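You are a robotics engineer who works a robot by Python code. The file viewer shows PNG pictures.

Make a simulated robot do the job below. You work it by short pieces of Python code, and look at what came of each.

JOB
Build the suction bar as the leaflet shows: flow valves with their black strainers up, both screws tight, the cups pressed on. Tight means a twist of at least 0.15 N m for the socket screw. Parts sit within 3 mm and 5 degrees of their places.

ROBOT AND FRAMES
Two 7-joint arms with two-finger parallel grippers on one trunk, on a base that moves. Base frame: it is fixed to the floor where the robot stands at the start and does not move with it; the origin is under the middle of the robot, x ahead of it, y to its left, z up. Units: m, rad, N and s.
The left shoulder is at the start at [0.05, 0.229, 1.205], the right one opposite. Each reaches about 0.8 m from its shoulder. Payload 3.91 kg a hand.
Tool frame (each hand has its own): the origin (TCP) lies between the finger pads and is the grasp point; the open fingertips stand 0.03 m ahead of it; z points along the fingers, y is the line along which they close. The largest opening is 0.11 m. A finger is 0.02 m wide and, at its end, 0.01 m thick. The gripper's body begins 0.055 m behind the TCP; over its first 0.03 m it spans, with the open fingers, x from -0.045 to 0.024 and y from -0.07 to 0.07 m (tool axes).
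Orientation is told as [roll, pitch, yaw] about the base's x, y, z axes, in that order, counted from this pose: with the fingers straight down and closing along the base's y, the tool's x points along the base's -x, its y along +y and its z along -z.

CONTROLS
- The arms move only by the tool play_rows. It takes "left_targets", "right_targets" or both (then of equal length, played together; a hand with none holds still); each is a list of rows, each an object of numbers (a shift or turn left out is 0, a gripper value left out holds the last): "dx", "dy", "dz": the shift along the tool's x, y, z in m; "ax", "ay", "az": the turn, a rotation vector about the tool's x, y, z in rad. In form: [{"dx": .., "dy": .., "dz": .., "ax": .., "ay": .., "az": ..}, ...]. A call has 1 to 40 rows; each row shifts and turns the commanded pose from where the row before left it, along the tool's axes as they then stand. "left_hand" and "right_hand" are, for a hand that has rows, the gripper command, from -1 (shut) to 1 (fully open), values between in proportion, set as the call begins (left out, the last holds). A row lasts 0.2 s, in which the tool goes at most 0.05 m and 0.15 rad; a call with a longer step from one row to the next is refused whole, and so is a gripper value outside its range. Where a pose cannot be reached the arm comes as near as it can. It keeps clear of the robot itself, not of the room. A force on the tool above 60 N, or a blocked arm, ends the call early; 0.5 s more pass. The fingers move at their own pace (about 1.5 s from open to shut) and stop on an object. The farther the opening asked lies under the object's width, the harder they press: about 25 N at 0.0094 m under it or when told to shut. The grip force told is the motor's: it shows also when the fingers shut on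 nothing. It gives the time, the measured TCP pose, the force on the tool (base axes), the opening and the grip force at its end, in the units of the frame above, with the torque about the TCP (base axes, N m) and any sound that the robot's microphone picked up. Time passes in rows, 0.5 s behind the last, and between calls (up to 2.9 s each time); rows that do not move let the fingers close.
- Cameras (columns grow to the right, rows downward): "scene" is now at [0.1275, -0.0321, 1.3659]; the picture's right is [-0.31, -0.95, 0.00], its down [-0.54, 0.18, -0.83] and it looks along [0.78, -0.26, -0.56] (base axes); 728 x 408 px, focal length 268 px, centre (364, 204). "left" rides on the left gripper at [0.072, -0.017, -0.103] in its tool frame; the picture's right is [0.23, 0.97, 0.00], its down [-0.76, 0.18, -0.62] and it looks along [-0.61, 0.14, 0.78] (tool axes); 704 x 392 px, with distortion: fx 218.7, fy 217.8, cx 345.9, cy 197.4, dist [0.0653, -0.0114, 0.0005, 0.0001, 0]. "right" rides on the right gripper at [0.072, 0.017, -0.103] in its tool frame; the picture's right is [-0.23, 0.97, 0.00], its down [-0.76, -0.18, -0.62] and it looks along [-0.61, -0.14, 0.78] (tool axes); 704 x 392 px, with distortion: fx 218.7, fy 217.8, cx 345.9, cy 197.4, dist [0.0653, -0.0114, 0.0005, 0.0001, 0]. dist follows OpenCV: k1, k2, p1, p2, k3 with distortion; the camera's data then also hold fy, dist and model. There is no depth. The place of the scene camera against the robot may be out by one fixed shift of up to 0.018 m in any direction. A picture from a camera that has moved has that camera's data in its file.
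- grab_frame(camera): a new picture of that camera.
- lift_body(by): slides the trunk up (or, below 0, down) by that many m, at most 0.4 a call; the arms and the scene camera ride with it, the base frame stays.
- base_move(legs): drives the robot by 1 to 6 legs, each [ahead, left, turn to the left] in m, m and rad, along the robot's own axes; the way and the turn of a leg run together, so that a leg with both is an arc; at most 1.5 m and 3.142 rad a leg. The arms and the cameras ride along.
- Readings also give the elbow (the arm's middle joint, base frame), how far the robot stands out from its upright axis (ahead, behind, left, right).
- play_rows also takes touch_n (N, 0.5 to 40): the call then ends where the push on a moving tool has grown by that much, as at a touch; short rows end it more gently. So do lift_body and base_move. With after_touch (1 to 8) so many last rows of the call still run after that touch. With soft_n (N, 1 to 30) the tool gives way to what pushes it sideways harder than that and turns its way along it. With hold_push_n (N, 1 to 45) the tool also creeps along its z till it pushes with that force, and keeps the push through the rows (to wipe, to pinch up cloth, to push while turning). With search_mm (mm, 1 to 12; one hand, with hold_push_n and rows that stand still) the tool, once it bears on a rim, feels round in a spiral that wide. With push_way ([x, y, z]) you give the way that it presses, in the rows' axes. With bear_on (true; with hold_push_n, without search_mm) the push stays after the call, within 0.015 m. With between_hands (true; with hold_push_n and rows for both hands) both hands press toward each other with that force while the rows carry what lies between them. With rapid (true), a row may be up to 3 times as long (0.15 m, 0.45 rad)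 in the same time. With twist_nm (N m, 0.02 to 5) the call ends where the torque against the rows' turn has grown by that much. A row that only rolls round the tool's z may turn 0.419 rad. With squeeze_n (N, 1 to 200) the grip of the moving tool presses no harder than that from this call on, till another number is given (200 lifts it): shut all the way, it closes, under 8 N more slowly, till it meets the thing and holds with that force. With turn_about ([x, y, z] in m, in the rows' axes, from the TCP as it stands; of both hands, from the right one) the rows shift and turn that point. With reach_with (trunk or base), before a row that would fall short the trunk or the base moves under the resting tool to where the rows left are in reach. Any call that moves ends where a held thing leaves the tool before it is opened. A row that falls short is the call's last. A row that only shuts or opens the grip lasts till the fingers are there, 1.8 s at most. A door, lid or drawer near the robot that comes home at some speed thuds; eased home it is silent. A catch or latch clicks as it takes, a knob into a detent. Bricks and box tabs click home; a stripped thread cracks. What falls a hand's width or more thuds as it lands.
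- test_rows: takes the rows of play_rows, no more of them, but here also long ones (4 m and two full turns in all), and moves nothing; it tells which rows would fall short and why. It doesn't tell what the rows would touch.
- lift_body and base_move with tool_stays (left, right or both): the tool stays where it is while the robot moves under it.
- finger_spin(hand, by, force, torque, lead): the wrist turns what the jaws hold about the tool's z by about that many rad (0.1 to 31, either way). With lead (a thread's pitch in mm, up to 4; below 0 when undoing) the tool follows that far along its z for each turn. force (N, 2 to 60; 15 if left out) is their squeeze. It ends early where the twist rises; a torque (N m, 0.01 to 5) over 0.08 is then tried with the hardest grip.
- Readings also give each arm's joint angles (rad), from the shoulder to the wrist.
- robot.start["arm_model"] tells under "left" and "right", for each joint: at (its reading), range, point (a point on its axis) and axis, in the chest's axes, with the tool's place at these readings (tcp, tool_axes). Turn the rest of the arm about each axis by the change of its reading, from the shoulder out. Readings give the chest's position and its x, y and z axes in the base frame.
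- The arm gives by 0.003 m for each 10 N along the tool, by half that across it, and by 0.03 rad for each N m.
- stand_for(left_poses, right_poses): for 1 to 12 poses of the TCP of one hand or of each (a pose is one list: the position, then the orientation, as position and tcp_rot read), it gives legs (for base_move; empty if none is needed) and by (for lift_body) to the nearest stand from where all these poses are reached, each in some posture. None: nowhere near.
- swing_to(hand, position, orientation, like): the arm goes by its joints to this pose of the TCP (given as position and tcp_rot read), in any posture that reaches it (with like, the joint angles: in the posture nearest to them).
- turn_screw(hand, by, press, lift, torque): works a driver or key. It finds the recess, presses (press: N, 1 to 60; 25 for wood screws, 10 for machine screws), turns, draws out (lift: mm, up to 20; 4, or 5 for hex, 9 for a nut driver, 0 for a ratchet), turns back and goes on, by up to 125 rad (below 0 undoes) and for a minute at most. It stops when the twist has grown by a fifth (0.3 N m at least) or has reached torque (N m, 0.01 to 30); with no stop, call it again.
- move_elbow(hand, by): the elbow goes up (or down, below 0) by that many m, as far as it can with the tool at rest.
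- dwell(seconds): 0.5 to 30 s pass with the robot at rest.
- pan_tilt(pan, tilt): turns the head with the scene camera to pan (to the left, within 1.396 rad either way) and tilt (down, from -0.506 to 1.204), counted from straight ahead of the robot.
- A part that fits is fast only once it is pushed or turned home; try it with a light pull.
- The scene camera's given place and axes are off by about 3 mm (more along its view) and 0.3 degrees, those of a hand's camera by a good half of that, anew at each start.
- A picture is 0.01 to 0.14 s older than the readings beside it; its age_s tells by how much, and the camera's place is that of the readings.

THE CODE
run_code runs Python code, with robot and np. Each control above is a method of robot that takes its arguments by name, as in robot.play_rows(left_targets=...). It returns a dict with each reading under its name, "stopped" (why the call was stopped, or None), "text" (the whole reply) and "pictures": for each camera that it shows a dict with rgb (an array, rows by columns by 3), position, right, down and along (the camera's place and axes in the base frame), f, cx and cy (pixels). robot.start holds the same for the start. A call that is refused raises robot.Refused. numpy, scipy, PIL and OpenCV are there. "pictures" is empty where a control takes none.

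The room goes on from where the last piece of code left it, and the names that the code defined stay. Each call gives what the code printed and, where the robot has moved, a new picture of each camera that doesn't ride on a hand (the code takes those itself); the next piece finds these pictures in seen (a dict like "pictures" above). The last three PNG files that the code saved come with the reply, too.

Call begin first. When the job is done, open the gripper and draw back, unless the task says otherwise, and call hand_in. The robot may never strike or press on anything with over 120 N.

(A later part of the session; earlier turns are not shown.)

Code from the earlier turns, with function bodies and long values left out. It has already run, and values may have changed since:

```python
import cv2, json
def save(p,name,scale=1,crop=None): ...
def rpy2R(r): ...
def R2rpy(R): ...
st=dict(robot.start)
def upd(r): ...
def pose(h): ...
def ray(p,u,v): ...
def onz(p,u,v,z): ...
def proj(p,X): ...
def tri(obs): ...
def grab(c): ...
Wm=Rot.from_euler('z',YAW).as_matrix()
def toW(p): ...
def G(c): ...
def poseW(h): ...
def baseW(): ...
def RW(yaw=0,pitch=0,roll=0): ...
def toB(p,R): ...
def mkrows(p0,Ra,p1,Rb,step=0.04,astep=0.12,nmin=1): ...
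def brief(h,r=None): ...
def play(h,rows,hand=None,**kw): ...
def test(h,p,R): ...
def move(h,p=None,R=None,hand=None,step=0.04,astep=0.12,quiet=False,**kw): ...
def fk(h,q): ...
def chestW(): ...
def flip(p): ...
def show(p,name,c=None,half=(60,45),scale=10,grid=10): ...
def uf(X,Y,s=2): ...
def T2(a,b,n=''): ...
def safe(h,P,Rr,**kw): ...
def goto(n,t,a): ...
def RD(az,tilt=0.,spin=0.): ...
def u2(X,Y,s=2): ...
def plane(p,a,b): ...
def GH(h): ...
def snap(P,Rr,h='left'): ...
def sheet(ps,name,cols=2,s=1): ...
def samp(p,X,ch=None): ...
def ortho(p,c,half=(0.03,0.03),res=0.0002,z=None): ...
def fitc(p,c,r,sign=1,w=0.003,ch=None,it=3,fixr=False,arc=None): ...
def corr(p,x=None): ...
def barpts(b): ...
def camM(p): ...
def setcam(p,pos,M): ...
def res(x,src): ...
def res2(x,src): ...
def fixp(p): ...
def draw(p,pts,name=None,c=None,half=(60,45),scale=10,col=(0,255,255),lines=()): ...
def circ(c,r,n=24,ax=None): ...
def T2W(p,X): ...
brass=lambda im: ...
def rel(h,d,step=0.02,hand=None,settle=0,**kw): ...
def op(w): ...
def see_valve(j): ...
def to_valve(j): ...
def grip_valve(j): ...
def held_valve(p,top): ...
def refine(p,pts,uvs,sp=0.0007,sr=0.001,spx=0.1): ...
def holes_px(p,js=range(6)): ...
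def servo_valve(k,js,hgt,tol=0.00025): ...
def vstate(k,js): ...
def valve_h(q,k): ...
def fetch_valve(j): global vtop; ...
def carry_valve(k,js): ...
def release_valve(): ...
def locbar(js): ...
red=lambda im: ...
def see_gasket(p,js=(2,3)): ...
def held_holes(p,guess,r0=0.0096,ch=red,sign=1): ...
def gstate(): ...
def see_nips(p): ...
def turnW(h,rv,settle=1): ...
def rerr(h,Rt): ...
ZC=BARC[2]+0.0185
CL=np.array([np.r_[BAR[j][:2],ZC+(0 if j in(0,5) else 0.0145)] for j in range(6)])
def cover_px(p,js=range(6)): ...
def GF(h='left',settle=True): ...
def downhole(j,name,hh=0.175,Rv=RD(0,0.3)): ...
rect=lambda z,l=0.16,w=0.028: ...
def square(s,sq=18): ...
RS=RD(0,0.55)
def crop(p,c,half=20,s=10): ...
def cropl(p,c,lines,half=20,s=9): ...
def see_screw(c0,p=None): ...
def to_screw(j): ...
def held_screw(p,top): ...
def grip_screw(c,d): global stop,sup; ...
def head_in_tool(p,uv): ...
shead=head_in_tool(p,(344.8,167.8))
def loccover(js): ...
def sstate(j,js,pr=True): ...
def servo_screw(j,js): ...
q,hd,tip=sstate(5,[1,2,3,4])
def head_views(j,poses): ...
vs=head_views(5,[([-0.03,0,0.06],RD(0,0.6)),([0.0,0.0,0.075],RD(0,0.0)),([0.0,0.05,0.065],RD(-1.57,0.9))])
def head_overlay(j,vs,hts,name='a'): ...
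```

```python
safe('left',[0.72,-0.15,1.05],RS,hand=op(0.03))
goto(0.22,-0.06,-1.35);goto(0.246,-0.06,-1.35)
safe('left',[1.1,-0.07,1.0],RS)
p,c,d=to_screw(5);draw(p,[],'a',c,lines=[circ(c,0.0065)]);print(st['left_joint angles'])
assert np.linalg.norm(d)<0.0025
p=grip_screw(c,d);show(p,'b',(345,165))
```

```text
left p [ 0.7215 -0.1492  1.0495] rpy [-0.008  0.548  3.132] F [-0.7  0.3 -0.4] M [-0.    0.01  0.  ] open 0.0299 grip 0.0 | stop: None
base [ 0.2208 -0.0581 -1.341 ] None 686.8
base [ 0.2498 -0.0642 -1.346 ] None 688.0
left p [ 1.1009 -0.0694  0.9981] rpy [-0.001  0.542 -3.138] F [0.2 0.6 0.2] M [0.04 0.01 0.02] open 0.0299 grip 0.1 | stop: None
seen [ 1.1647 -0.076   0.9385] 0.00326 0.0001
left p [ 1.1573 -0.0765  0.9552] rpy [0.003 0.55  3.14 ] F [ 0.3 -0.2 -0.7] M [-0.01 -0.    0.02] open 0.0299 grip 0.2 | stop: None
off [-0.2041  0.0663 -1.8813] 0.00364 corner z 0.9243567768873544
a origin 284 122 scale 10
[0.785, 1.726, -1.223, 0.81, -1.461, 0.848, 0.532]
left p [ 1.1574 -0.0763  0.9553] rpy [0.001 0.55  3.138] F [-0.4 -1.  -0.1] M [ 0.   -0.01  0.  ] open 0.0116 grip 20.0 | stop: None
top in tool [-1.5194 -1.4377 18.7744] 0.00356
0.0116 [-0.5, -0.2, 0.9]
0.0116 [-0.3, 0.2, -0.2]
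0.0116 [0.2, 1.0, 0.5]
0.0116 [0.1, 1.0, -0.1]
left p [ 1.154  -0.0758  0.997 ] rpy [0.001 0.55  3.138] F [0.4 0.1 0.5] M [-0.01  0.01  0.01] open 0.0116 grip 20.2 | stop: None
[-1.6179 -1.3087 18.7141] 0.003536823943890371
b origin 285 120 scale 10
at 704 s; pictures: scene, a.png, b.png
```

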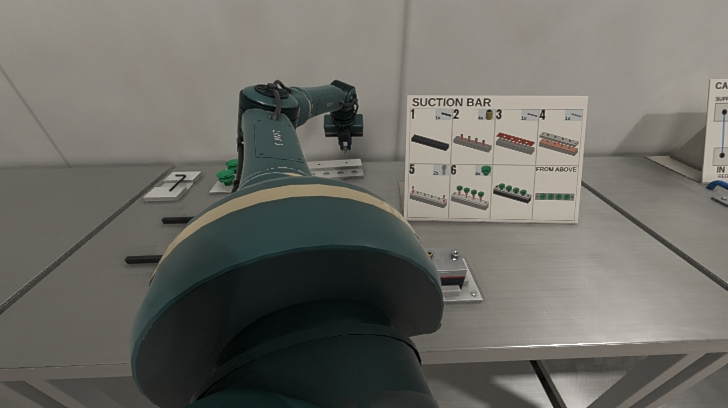

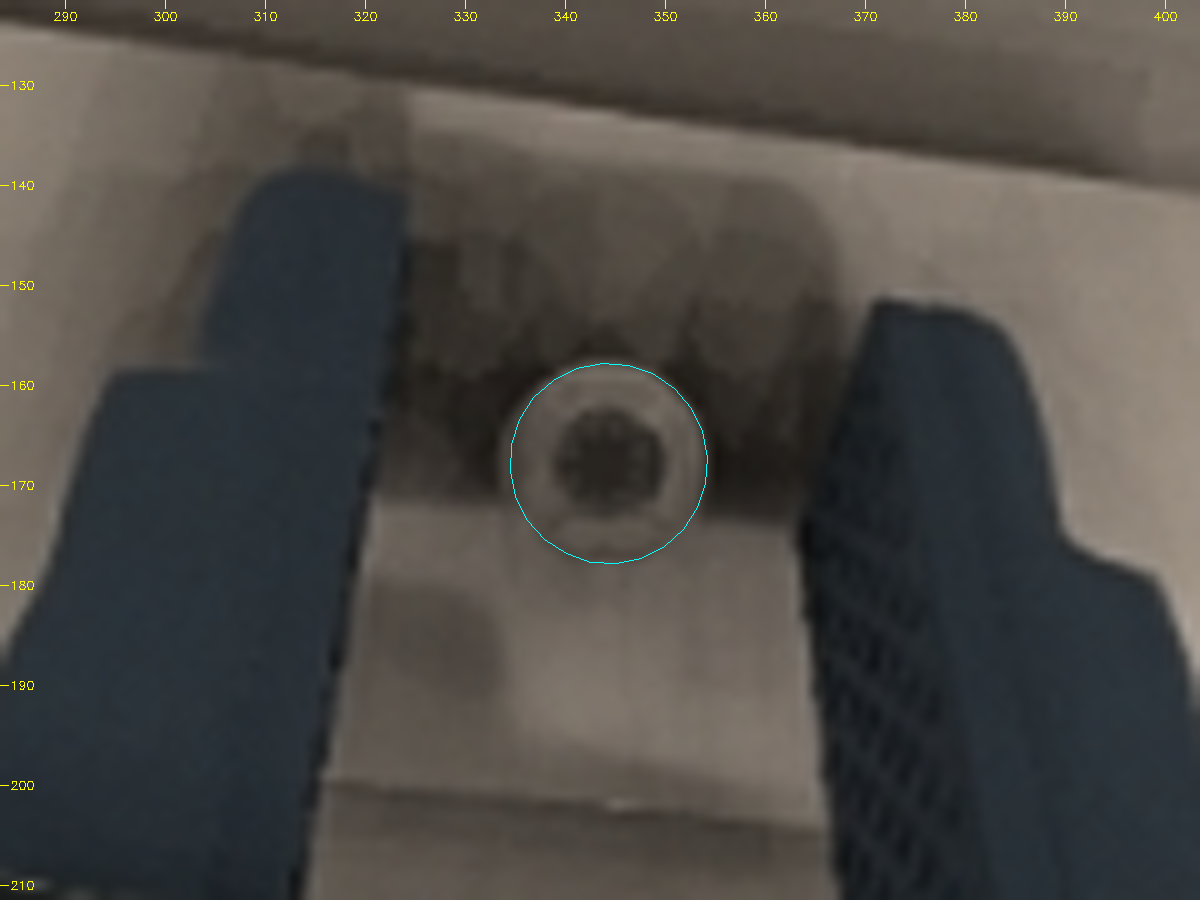

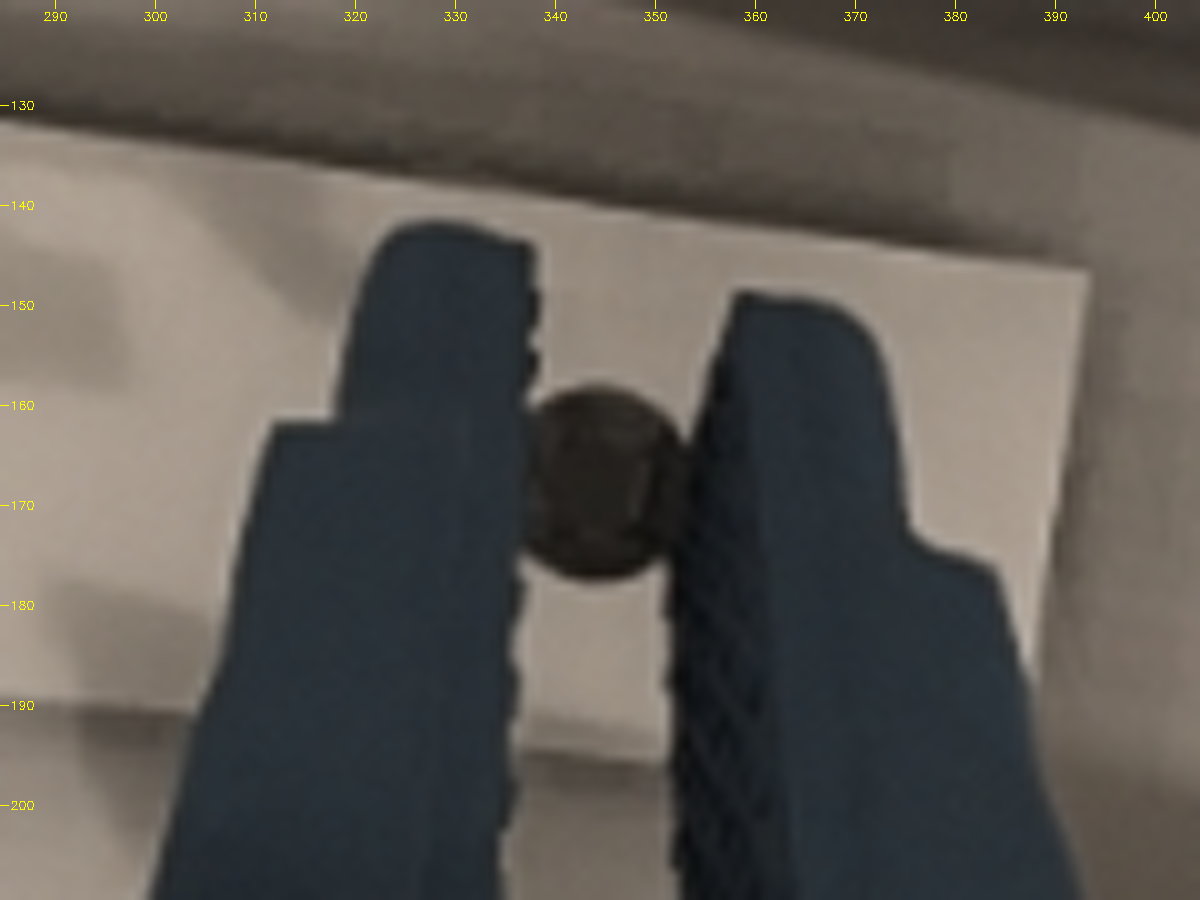

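```python
shead=head_in_tool(p,(344.5,167.8));print(shead*1000);shead[1]=0.0001
safe('left',[0.92,-0.05,1.04],RS,step=0.01)
goto(0.03,0.10,-1.35);assert st['left_opening']>0.01
safe('left',CL[0]+[-0.005,0,0.06]-RS@shead,RS,step=0.01)
q=servo_screw(0,[1,2,3,4])
r=rel('left',[0,0,-0.018],step=0.001,touch_n=3);brief('left');q,hd,tip=sstate(0,[1,2,3,4]);show(q,'a',(345,165))
```

```text
[-3.0775  0.4293 22.5123]
left p [ 0.9206 -0.0494  1.0389] rpy [ 0.     0.544 -3.137] F [-1.1  0.   0.5] M [ 0.02  0.03 -0.02] open 0.0116 grip 19.3 | stop: None
base [ 0.0293  0.0977 -1.346 ] None 711.8
left p [0.6692 0.0143 1.0412] rpy [-0.002  0.551  3.14 ] F [-0.3  1.2 -0.2] M [-0.01 -0.03  0.04] open 0.0116 grip 19.8 | stop: None
[1, 2, 3, 4] err 0.11 head [-5.25 -0.01 59.48] tip [-5.27  0.05 29.48] F [-0.  -0.5  0.2]
[1, 2, 3] err 0.05 head [-0.58 -0.11 43.61] tip [-0.56 -0.02 13.61] F [-0.6  0.1  0.6]
[1, 2, 3] err 0.13 head [-0.57 -0.09 42.45] tip [-0.56 -0.03 12.45] F [0.3 0.  0.2]
[1, 2, 3, 4] err 0.13 head [ 0.54 -0.25 43.26] tip [ 0.54 -0.2  13.26] F [-0.7 -0.2  0.4]
[1, 2, 3, 4] err 0.07 head [ 0.11 -0.09 42.86] tip [ 0.1  -0.05 12.86] F [ 0.7  0.3 -0.6]
left p [0.6752 0.0144 1.0067] rpy [-0.002  0.55   3.138] F [-0.7  0.2  0. ] M [-0.02  0.03 -0.04] open 0.0116 grip 20.2 | stop: None
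[1, 2, 3, 4] err 0.06 head [ 0.77 -0.1  24.18] tip [ 0.78 -0.03 -5.82] F [0.  0.8 0.1]
a origin 285 120 scale 10
at 724 s; pictures: scene, a.png
```

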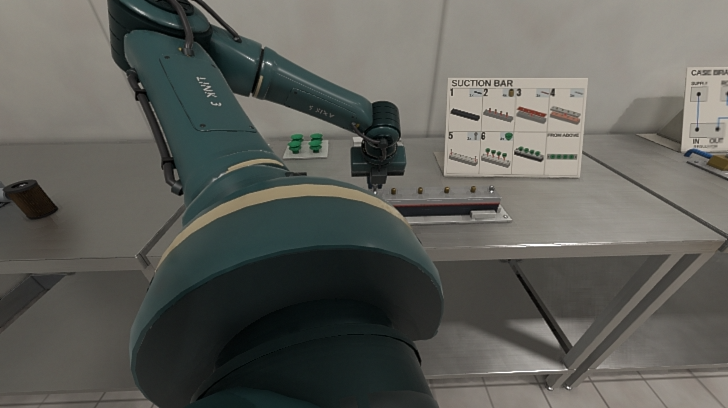

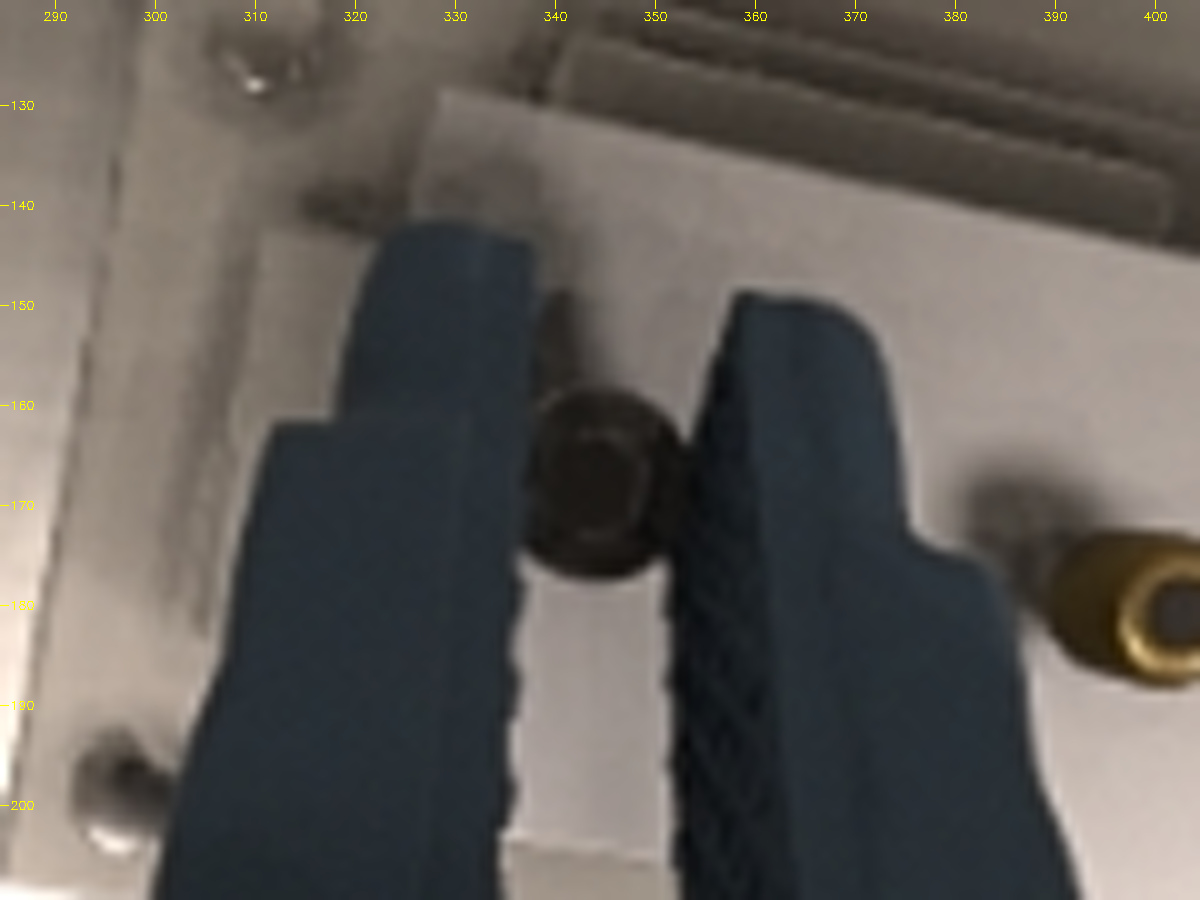

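```python
r=rel('left',[-0.0005,0,-0.0125],step=0.001,touch_n=3);brief('left');q,hd,tip=sstate(0,[1,2,3,4]);print('corner',T2W(q,[-0.01,0,0.03])[0][2]-ZC)
play('left',[{}]*4,hand=op(0.03));rel('left',[0,0,0.035],step=0.008)
vs=head_views(0,[([-0.02,0,0.06],RD(0,0.55)),([0.0,0.0,0.075],RD(0,0.0)),([0.0,-0.01,0.075],RD(-1.57,0.0))])
head_overlay(0,vs,[0.014])
```

```text
left p [0.6764 0.0145 0.9944] rpy [-0.002  0.55   3.136] F [ 0.5  0.3 -1. ] M [-0.04  0.01  0.02] open 0.0116 grip 20.2 | stop: None
[1, 2, 3] err 0.04 head [ 1.09  0.63 11.76] tip [  1.08   0.68 -18.24] F [-0.6  0.3 -0.5]
corner 0.0017586527357622561
at 738 s; pictures: scene, a.png
```

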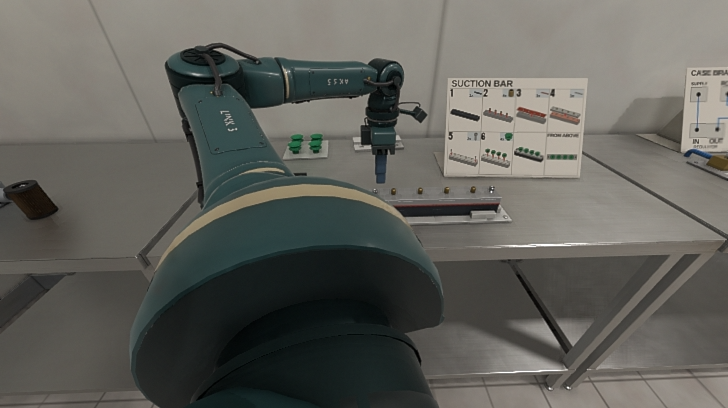

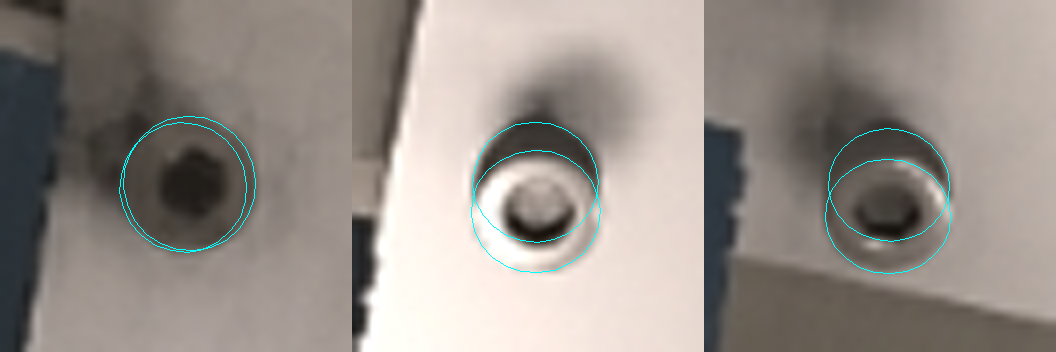

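```python
def center_on(j,tipz,Rr=None):
    "fingertips at tipz above the cover, tool axis on screw j"
    for it in range(6):
        q=loccover([1,2,3,4]);o_=T2W(q,[0,0,0.03])[0]-CL[j];print(q['n'],(o_*1000).round(2),rerr('left',Rr) if Rr is not None else '')
        if np.hypot(*o_[:2])<0.0003 and abs(o_[2]-tipz)<0.0006: break
        rel('left',[-o_[0]*0.8,-o_[1]*0.8,tipz-o_[2]],step=0.003,touch_n=4)
    return q
R00=RD(0,0)
safe('left',CL[0]+[0,0,0.055],R00,hand=op(0.026))
q=center_on(0,0.018,R00);q=center_on(0,0.007,R00);show(q,'a',(345,165));print(st['left_joint angles'])
r=upd(robot.finger_spin(hand='left',by=12.0,force=15,lead=1.25));print(r['text'].split('\n')[-3:]);brief('left')
```

```text
left p [0.685  0.0109 1.0157] rpy [-0.002  0.002  3.139] F [-0.9 -0.9 -0.3] M [0.02 0.02 0.04] open 0.0258 grip 0.1 | stop: None
[1, 2, 3] [-0.44 -1.34 24.53] [-0.002   0.002   0.0036]
[1, 3, 4] [-0.2  -0.19 17.41] [-0.001   0.001   0.0046]
[1, 3, 4] [-0.19 -0.16 17.46] [-0.001   0.001   0.0046]
[1, 2, 3, 4] [-0.21 -0.36  6.88] [-0.001   0.001   0.0046]
[1, 2, 3, 4] [-0.1  -0.27  7.1 ] [-0.001   0.001   0.0046]
a origin 285 120 scale 10
[0.724, 2.093, -1.047, 1.693, -1.21, 1.293, 0.997]
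['head pan, tilt: [1.3, 0.602]', 'fingers rolled: 12.008', 'strokes: 5']
left p [0.6846 0.0149 0.9966] rpy [-0.005  0.01   0.556] F [0.3 0.1 0.1] M [0.04 0.   0.  ] open 0.0207 grip 0.0 | stop: None
at 783 s; pictures: scene, a.png
```

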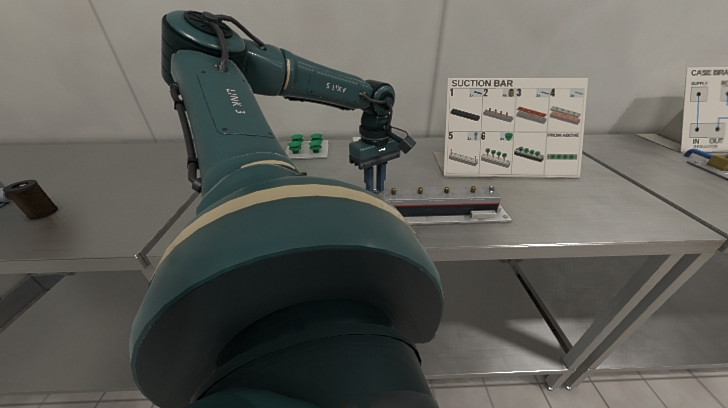

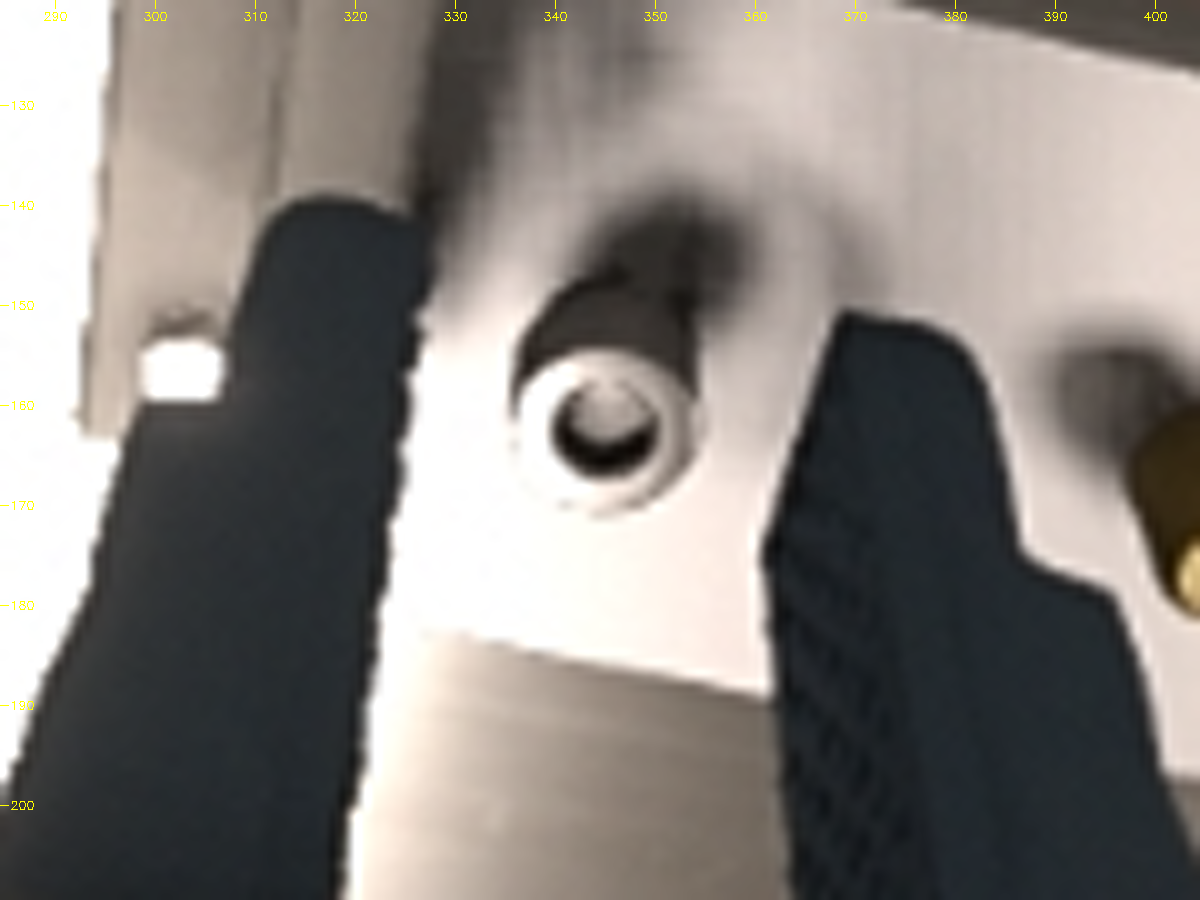

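```python
print(st['left_joint angles'])
def yawto(target):
    "roll about the upright tool axis so that joint 7 comes near target"
    dq=target-st['left_joint angles'][6];n=int(np.ceil(abs(dq)/0.3))
    if n: play('left',[{'az':float(-dq/n)}]*n)
def head_height(j,q):
    "height of head top over the cover from the socket's rim, for an oblique view"
    best=None
    for h in np.arange(0.007,0.0155,0.001):
        c,r,e,s=fitc(q,CL[j]+[0,0,h],0.0035,w=0.0013,it=3)
        sc=np.linalg.norm((c-CL[j])[:2])+3*e+abs(r-0.0035)
        if best is None or sc<best[0]: best=(sc,c,r)
    o_,dd=ray(q,*proj(q,best[1])[0]);s=((CL[j]-o_)[:2]@dd[:2])/(dd[:2]@dd[:2]);return ((o_+s*dd-CL[j])*1000).round(2),round(best[2],5)
print('before',head_height(0,q),head_height(0,vs[1]))
rel('left',[0,0,0.03],step=0.01);yawto(1.0)
safe('left',CL[0]+[0,0,0.06],R00);q=loccover([1,2,3,4]);print(head_height(0,q));head_overlay(0,[q],[0.014,0.0115])
```

```text
[0.648, 2.119, -1.031, 1.688, -1.148, 1.237, -1.616]
before (array([ 0.07, -0.31, 13.35]), np.float64(0.00366)) (array([ 0.07, -0.28, 13.24]), np.float64(0.00367))
left p [0.6853 0.0132 1.0199] rpy [-0.002 -0.006  3.136] F [ 0.5 -0.2 -0.9] M [-0.05  0.01  0.  ] open 0.0207 grip 0.1 | stop: None
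(array([ 0.03, -0.16, 11.  ]), np.float64(0.00365))
at 787 s; pictures: scene, a.png
```

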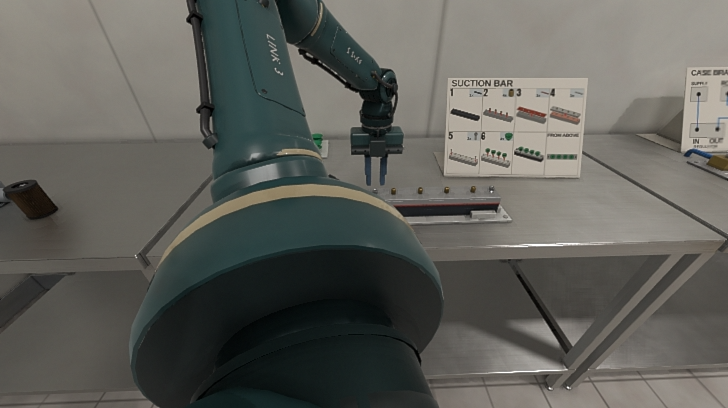

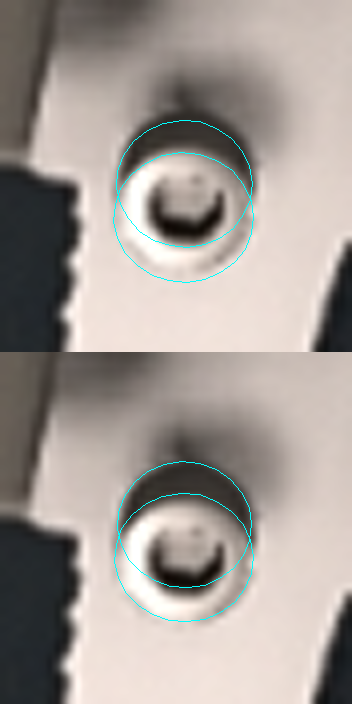

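```python
rel('left',[0,0,0.02])
goto(0.03,-0.19,-1.35)
safe('left',CL[5]+[0,0,0.06],R00,hand=op(0.026))
q=loccover([1,2,3,4]);print(head_height(5,q))
q=center_on(5,0.018,R00);q=center_on(5,0.007,R00);print(st['left_joint angles'])
r=upd(robot.finger_spin(hand='left',by=20.0,force=15,lead=1.25));print(r['text'].split('\n')[-3:]);brief('left')
def inspect(j):
    rel('left',[0,0,0.03],step=0.01);yawto(1.0)
    safe('left',CL[j]+[0,0,0.06],R00,quiet=True);q=loccover([1,2,3,4]);print('head',head_height(j,q),q['shift']*1000);return q
q=inspect(5);head_overlay(5,[q],[0.010,0.008])
```

```text
base [ 0.0282 -0.1858 -1.344 ] None 790.0
left p [ 0.682  -0.2755  1.0202] rpy [-0.001  0.001  3.136] F [-0.2  0.2 -0.1] M [ 0.02  0.02 -0.01] open 0.0257 grip 0.1 | stop: None
(array([ 0.07, -0.31, 13.09]), np.float64(0.00364))
[2, 3, 4] [-0.47  0.15 29.36] [0.     0.001  0.0056]
[2, 3, 4] [ 0.46  0.1  18.11] [-0.001   0.001   0.0056]
[2, 3, 4] [ 0.51  0.08 18.28] [-0.001   0.001   0.0056]
[2, 3, 4] [-0.37  0.11 17.42] [-0.001   0.001   0.0056]
[2, 3, 4] [-0.37  0.09 18.46] [0.     0.001  0.0056]
[2, 3, 4] [ 0.62 -0.89 17.26] [-0.001   0.001   0.0056]
[3, 4] [-0.28  0.11 18.65] [-0.001   0.001   0.0056]
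[3, 4] [-0.29 -0.19  7.48] [-0.001   0.001   0.0056]
[3, 4] [-0.37 -0.21  6.5 ] [-0.001   0.001   0.0056]
[3, 4] [0.69 0.75 6.35] [0.     0.001  0.0056]
[3, 4] [-0.36 -0.14  7.94] [-0.001   0.001   0.0056]
[3, 4] [ 0.73 -0.3   6.97] [-0.001   0.001   0.0056]
[0.141, 2.33, -0.944, 1.716, -0.73, 0.935, 0.752]
['head pan, tilt: [1.3, 0.602]', 'fingers rolled: 20.001', 'strokes: 8']
left p [ 0.6818 -0.2768  0.9944] rpy [-0.006 -0.009  1.968] F [-0.4 -0.3  0.9] M [0.01 0.01 0.02] open 0.0203 grip 0.1 | stop: None
head (array([ 0.06, -0.28,  8.7 ]), np.float64(0.00373)) [ 0.274  -0.3577  0.2444 -0.0481 -0.0258 -0.4307]
at 871 s; pictures: scene, a.png
```

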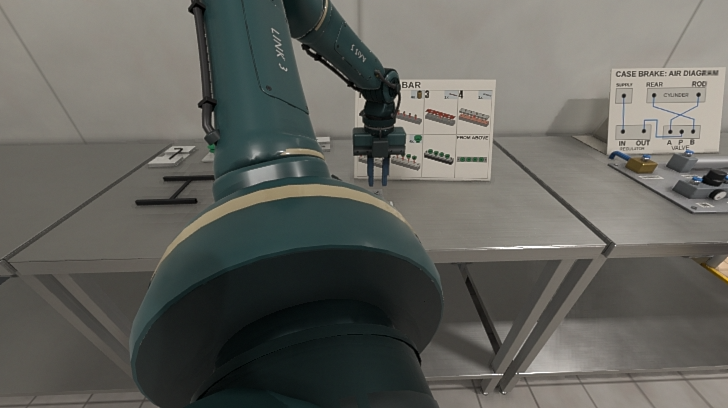

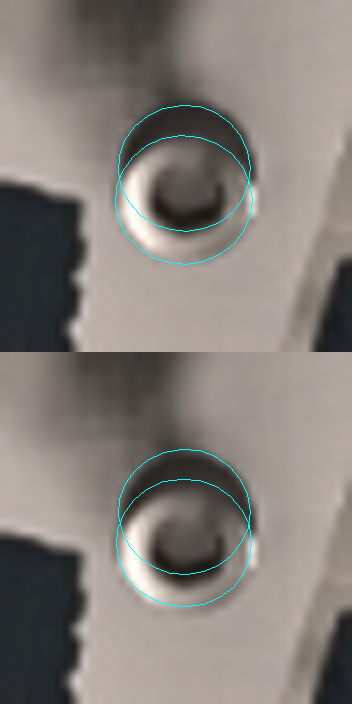

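```python
def center_on(j,tipz,Rr=None):
    for it in range(4):
        q=loccover([1,2,3,4]);o_=T2W(q,[0,0,0.03])[0]-CL[j]-[0,-0.0002,0]
        if np.hypot(*o_[:2])<0.0005 and abs(o_[2]-tipz)<0.0006: break
        rel('left',[-o_[0]*0.8,-o_[1]*0.8,tipz-o_[2]],step=0.003,touch_n=4)
    q=loccover([1,2,3,4]);print('centred',((T2W(q,[0,0,0.03])[0]-CL[j])*1000).round(2))
    return q
play('left',[{}]*2,hand=op(0.026))
q=center_on(5,0.014);q=center_on(5,0.0032)
r=upd(robot.finger_spin(hand='left',by=13.0,force=15,torque=0.25,lead=1.25));print(r['text'].split('\n')[-4:]);brief('left')
q=inspect(5);head_overlay(5,[q],[0.008])
```

```text
centred [ 0.18 -0.24 14.03]
centred [-0.3  -0.15  3.18]
['chest axes: [[-0.137, -0.9906, 0.0], [0.9906, -0.137, 0.0], [0.0, 0.0, 1.0]]', 'head pan, tilt: [1.3, 0.602]', 'fingers rolled: 13.003', 'strokes: 5']
left p [ 0.6813 -0.2761  0.9939] rpy [-0.003 -0.007 -0.442] F [ 0.3 -0.3 -0.1] M [-0.01 -0.    0.02] open 0.0202 grip 0.1 | stop: None
head (array([ 0.05, -0.24,  7.45]), np.float64(0.00377)) [ 0.7929  0.0751 -0.0347 -0.9476 -0.0569 -0.4867]
at 921 s; pictures: scene, a.png
```

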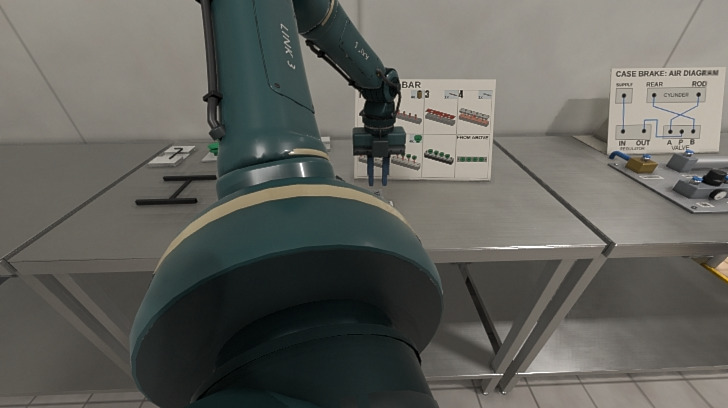

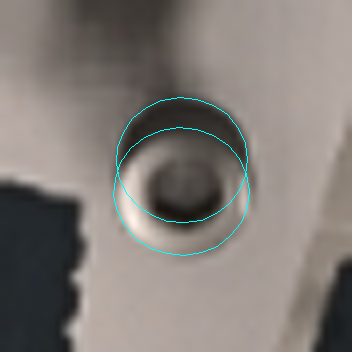

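```python
play('left',[{}]*2,hand=op(0.026))
q=center_on(5,0.014);q=center_on(5,0.0012)
def mom(s=2.0,h='left'):
    upd(robot.dwell(seconds=s));return Wm.T@st[h+'_moment'],Wm.T@st[h+'_ft_force']
print('zero',mom(),mom())
play('left',[{}]*6,hand=-1,squeeze_n=200);brief('left');print(mom())
for k in range(8):
    play('left',[{'az':0.04}]*2);m,f=mom(1.0);print(k,m,f,st['left_tcp_rot'][2])
play('left',[{}]*3,hand=op(0.026))
```

```text
centred [-0.2  -0.11 13.64]
centred [-0.01 -0.22  1.91]
zero (array([-0.0101, -0.0574, -0.03  ]), array([-0.0716,  0.1868,  0.    ])) (array([0.0093, 0.0036, 0.01  ]), array([ 0.1074, -0.2801, -0.1   ]))
left p [ 0.6826 -0.2755  0.9922] rpy [ 0.005 -0.002  3.14 ] F [-0.5 -0.6  0. ] M [-0.08  0.02  0.03] open 0.0122 grip 25.3 | stop: None
(array([-0.0517,  0.023 ,  0.07  ]), array([ 0.0403, -2.3406,  0.9   ]))
0 [-0.0481  0.0137  0.02  ] [0.0794 0.3517 0.    ] 2.698
1 [ 0.0459 -0.036   0.04  ] [-0.3377 -0.2365  0.2   ] 2.618
2 [ 0.0272 -0.0431  0.06  ] [ 0.5664 -0.6396  0.3   ] 2.538
3 [0.0151 0.0165 0.02  ] [-0.5821 -0.4373  0.9   ] 2.457
4 [-0.0431 -0.0272  0.07  ] [ 0.2333 -3.1234  0.8   ] 2.373
5 [-0.0129  0.0058  0.03  ] [-0.5463 -0.5306 -0.3   ] 2.295
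6 [-0.0251  0.0654 -0.02  ] [-3.6261 -0.3188  0.    ] 2.218
7 [ 0.0316  0.0014 -0.02  ] [ 0.8466 -0.5323 -0.1   ] 2.136
at 951 s; pictures: scene
```

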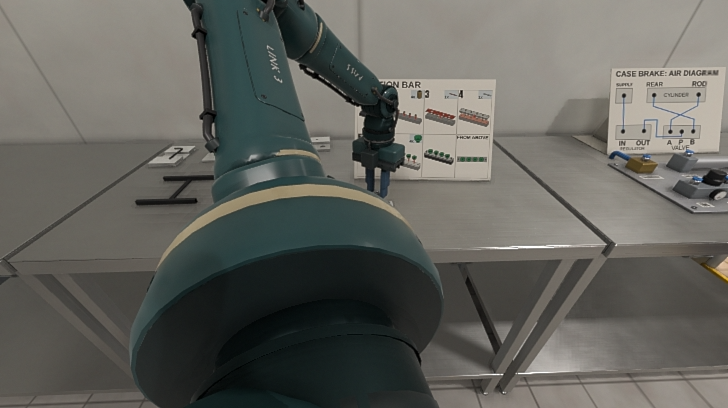

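```python
yawto(2.2);print(st['left_joint angles'])
q=center_on(5,0.0012)
play('left',[{}]*5,hand=-1,squeeze_n=200);brief('left')
ps=[]
for k in range(8):
    r=play('left',[{'az':0.1}]*5,twist_nm=0.12);print(k,st['left_moment'],st['left_ft_force'],st['left_joint angles'][6],st['left_opening'],r['stopped'])
    ps.append(np.mean([np.asarray(grab('left')['rgb'],float) for _ in range(4)],0))
    if r['stopped']: break
play('left',[{}]*3,hand=op(0.026))
sheet([cv2.resize(np.clip(a[142:178,327:363]*1.5,0,255),None,fx=9,fy=9,interpolation=cv2.INTER_CUBIC) for a in ps],'a',4)
```

```text
[-0.124, 2.45, -0.972, 1.712, -0.36, 0.806, 1.899]
centred [0.21 0.13 1.53]
left p [ 0.6824 -0.2762  0.9928] rpy [-0.003  0.    -1.741] F [ 0.  -0.9 -0.1] M [ 0.    0.02 -0.01] open 0.0119 grip 25.1 | stop: None
0 [-0.01, 0.04, 0.11] [-0.2, 0.4, 0.2] 1.524 0.0119 None
1 [-0.02, 0.01, 0.03] [0.4, 0.2, 0.5] 1.124 0.0118 None
2 [0.03, 0.01, 0.11] [0.8, -1.5, 0.1] 0.716 0.0118 None
3 [0.01, 0.0, 0.07] [-1.0, 0.7, 0.0] 0.276 0.0122 None
4 [-0.02, -0.04, 0.07] [-0.8, -0.1, -1.1] -0.173 0.0117 None
5 [0.03, 0.06, 0.11] [0.3, -0.4, 1.5] -0.639 0.0119 None
6 [0.01, 0.0, -0.03] [0.5, -0.6, 1.2] -1.119 0.011 None
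7 [-0.02, 0.0, -0.05] [0.1, -0.1, 0.8] -1.189 0.0109 stopped in row 3 (left hand): the torque grew by the amount asked; the commanded pose is now the measured one
at 969 s; pictures: scene, a.png
```

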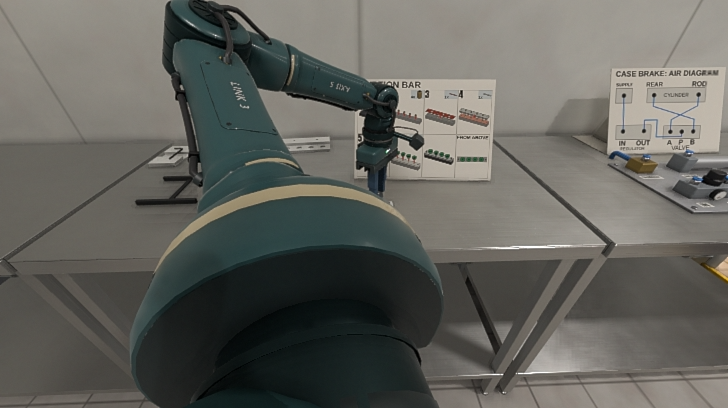

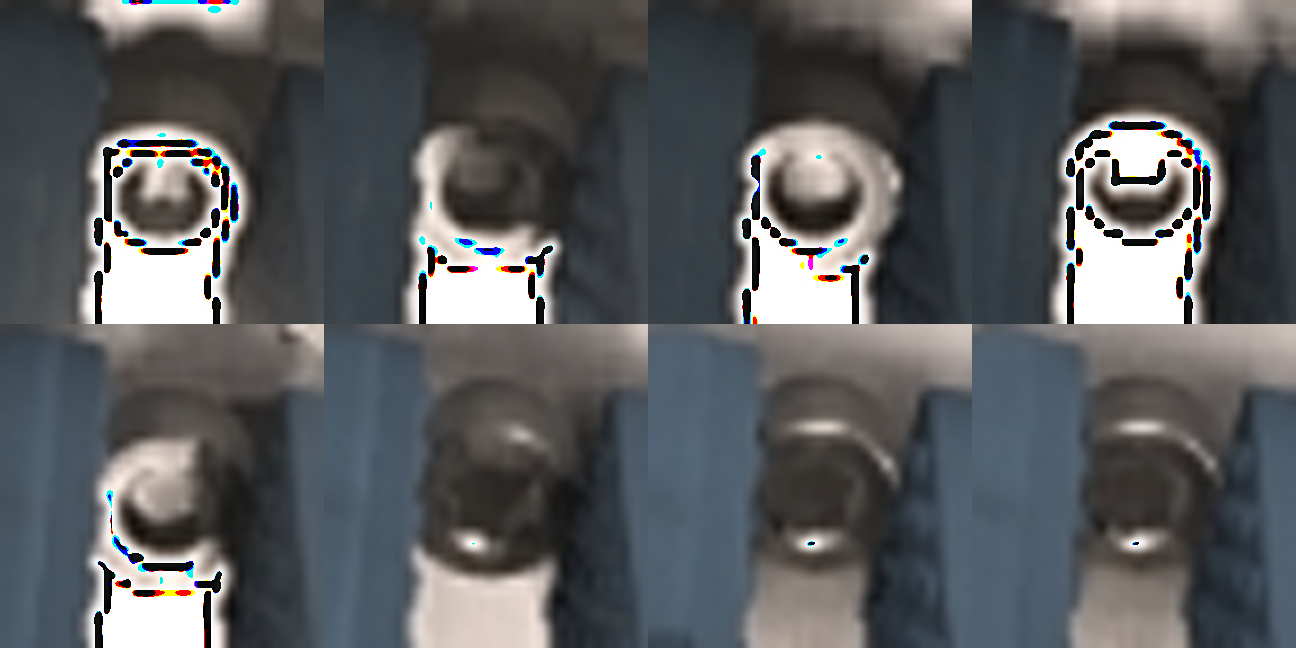

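```python
q=inspect(5)
rel('left',[0,0,0.02])
goto(0.03,0.10,-1.35)
safe('left',CL[0]+[0,0,0.06],R00,hand=op(0.026))
q=center_on(0,0.018);q=center_on(0,0.005)
r=upd(robot.finger_spin(hand='left',by=20.0,force=15,lead=1.25));print(r['text'].split('\n')[-3:]);brief('left')
q=inspect(0);head_overlay(0,[q],[0.008])
```

```text
head (array([ 0.1 , -0.44,  7.93]), np.float64(0.00373)) [-0.08    0.0917  0.2208  0.2357  0.0057 -1.4363]
base [ 0.0304  0.1045 -1.343 ] None 975.9
left p [0.6849 0.0147 1.0215] rpy [ 0.002 -0.003  3.141] F [-0.5 -0.4  0. ] M [ 0.   -0.01  0.02] open 0.0258 grip 0.0 | stop: None
centred [-0.48 -0.06 18.09]
centred [ 0.47 -0.26  4.72]
['fingers rolled: 18.797', 'strokes: 8', 'stopped: it turns too hard, or the strokes slip, at about 0.17 N m']
left p [0.684  0.0136 0.9928] rpy [ 0.001 -0.004  0.041] F [-0.2 -0.2 -0.1] M [-0.    0.01  0.01] open 0.0209 grip 0.0 | stop: it turns too hard, or the strokes slip, at about 0.17 N m
head (array([ 0.03, -0.15,  8.34]), np.float64(0.00365)) [-0.7282  0.0893  0.1265 -0.2172  0.0608 -0.3578]
at 1051 s; pictures: scene, a.png
```

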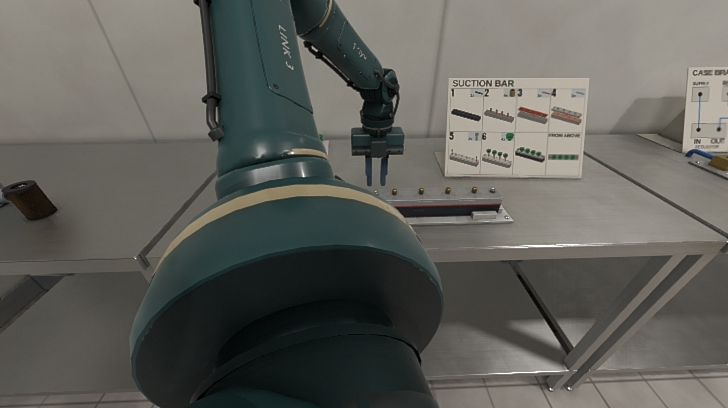

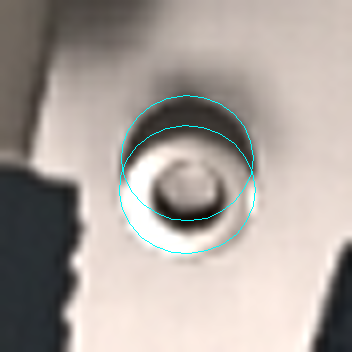

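```python
safe('left',[0.72,0.05,1.08],RD(0,0.3),hand=op(0.04))
goto(0.22,0.38,-1.35);goto(0.244,0.38,-1.35)
KV=[]
for P,Rr in(([1.03,0.42,1.01],RD(0,0.55)),([1.0,0.42,0.99],RD(0,0.9)),([1.04,0.45,1.01],RD(-1.2,0.4)),([1.05,0.38,1.01],RD(0.5,0.5))):
    safe('left',P,Rr,quiet=True);KV.append(GF());print(st['left_joint angles'],Wm.T@st['left_elbow'])
sheet(KV,'a')
```

```text
left p [0.7201 0.0502 1.0803] rpy [ 0.003  0.294 -3.14 ] F [ 0.3 -1.3 -0.4] M [-0.01 -0.    0.02] open 0.0399 grip 0.1 | stop: None
base [ 0.2178  0.3764 -1.34  ] None 1055.0
base [ 0.2422  0.377  -1.356 ] None 1056.3
[0.483, 2.325, -1.379, 1.597, -1.248, 0.522, 0.805] [0.6923 0.5158 1.3304]
[0.749, 2.363, -1.573, 1.948, -2.578, 0.593, 1.934] [0.6733 0.5641 1.3027]
[-0.131, 2.122, -1.667, 1.012, -2.468, -1.164, 1.388] [0.7515 0.4183 1.2966]
[-1.157, 2.55, -1.461, 1.403, -1.916, -0.81, 3.014] [0.7119 0.1985 1.25  ]
at 1067 s; pictures: scene, a.png
```

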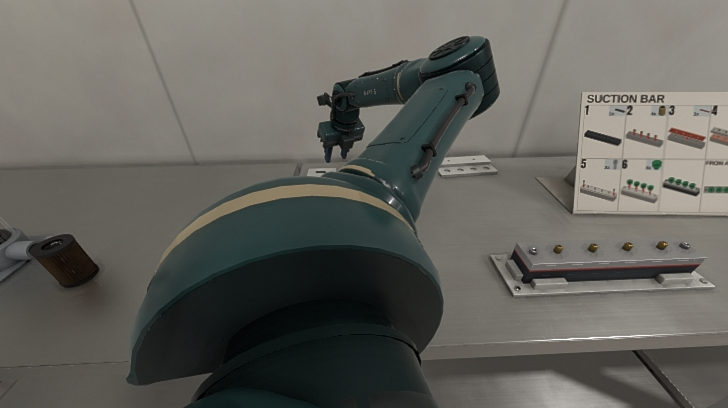

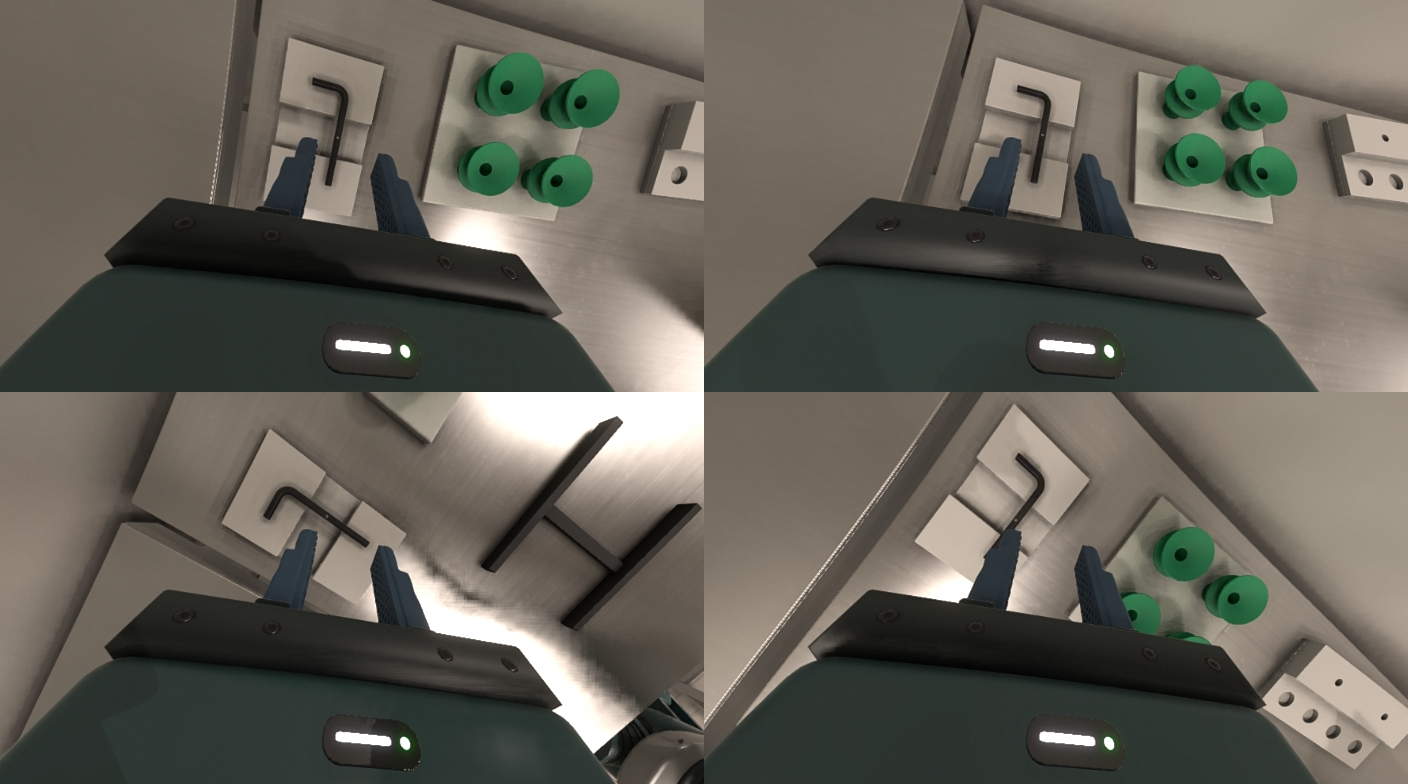

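```python
safe('left',[0.92,0.36,1.08],RD(0.3,0.4));print(st['left_joint angles'])
def swing(h,P,Rr,like):
    b=toB(P,Rr);r=upd(robot.swing_to(hand=h,position=b[:3],orientation=b[3:],like=list(map(float,like))));brief(h);print(st[h+'_joint angles'],Wm.T@st[h+'_elbow']);return r
swing('left',[0.88,0.36,1.1],RD(0,0.3),[1.4,2.1,-1.4,1.7,-1.7,1.4,0.9])
show(KV[0],'a',(325,130),(65,100),5);show(KV[2],'b',(315,125),(100,90),5)
```

```text
NOT MOVED: left hand would fall short: row 1, 2, 3, 4 (row 1: joint 2, 7 at its end (1 is at the shoulder); short by 0.029 m and 0.035 rad; another posture of the arm reaches the last pose; with reach_with the robot looks for a place from which the rows are in reach)
Traceback (most recent call last):
  File "code106", line 2, in <module>
    safe('left',[0.92,0.36,1.08],RD(0.3,0.4));print(st['left_joint angles'])
    ~~~~^^^^^^^^^^^^^^^^^^^^^^^^^^^^^^^^^^^^^
  File "code21", line 5, in safe
    print('NOT MOVED:',t); raise RuntimeError('short')
                           ^^^^^^^^^^^^^^^^^^^^^^^^^^^
RuntimeError: short
at 1067 s; pictures: scene
```

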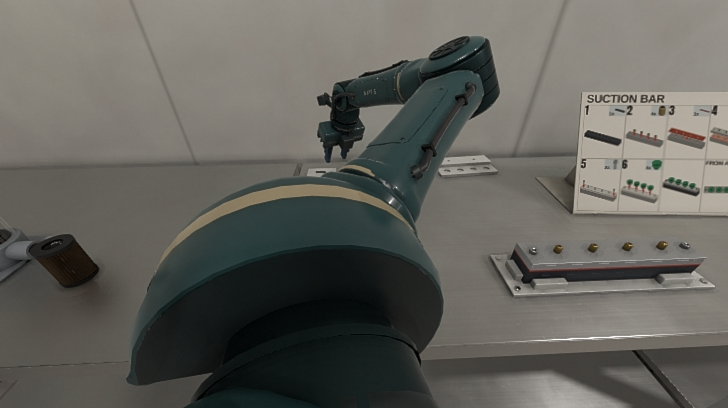

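```python
def swing(h,P,Rr,like):
    b=toB(P,Rr);r=upd(robot.swing_to(hand=h,position=b[:3],orientation=b[3:],like=list(map(float,like))));brief(h);print(st[h+'_joint angles'],Wm.T@st[h+'_elbow']);return r
print(st['trunk travel left (down, up)'])
upd(robot.lift_body(by=0.09))
goto(-0.05,0.3,-1.35);brief('left')
swing('left',[0.62,0.27,1.15],RD(0,0.3),[1.4,2.1,-1.4,1.7,-1.7,1.4,0.9])
show(KV[0],'a',(325,130),(65,100),5);show(KV[2],'b',(315,125),(100,90),5)
```

```text
[-0.372, 0.131]
base [-0.0499  0.3025 -1.358 ] None 1071.8
left p [0.7571 0.3019 1.1001] rpy [-0.001  0.495 -2.673] F [ 0.  -0.3 -0.6] M [ 0.01  0.03 -0.01] open 0.0399 grip 0.2 | stop: None
left p [0.619  0.2701 1.15  ] rpy [-0.003  0.302 -3.138] F [-1.4  0.2  0.4] M [ 0.02 -0.    0.02] open 0.0399 grip 0.2 | stop: None
[1.344, 2.222, -1.203, 1.894, -1.646, 1.557, 1.052] [0.404  0.5193 1.2885]
a origin 260 30 scale 5
b origin 215 35 scale 5
at 1077 s; pictures: scene, a.png, b.png
```

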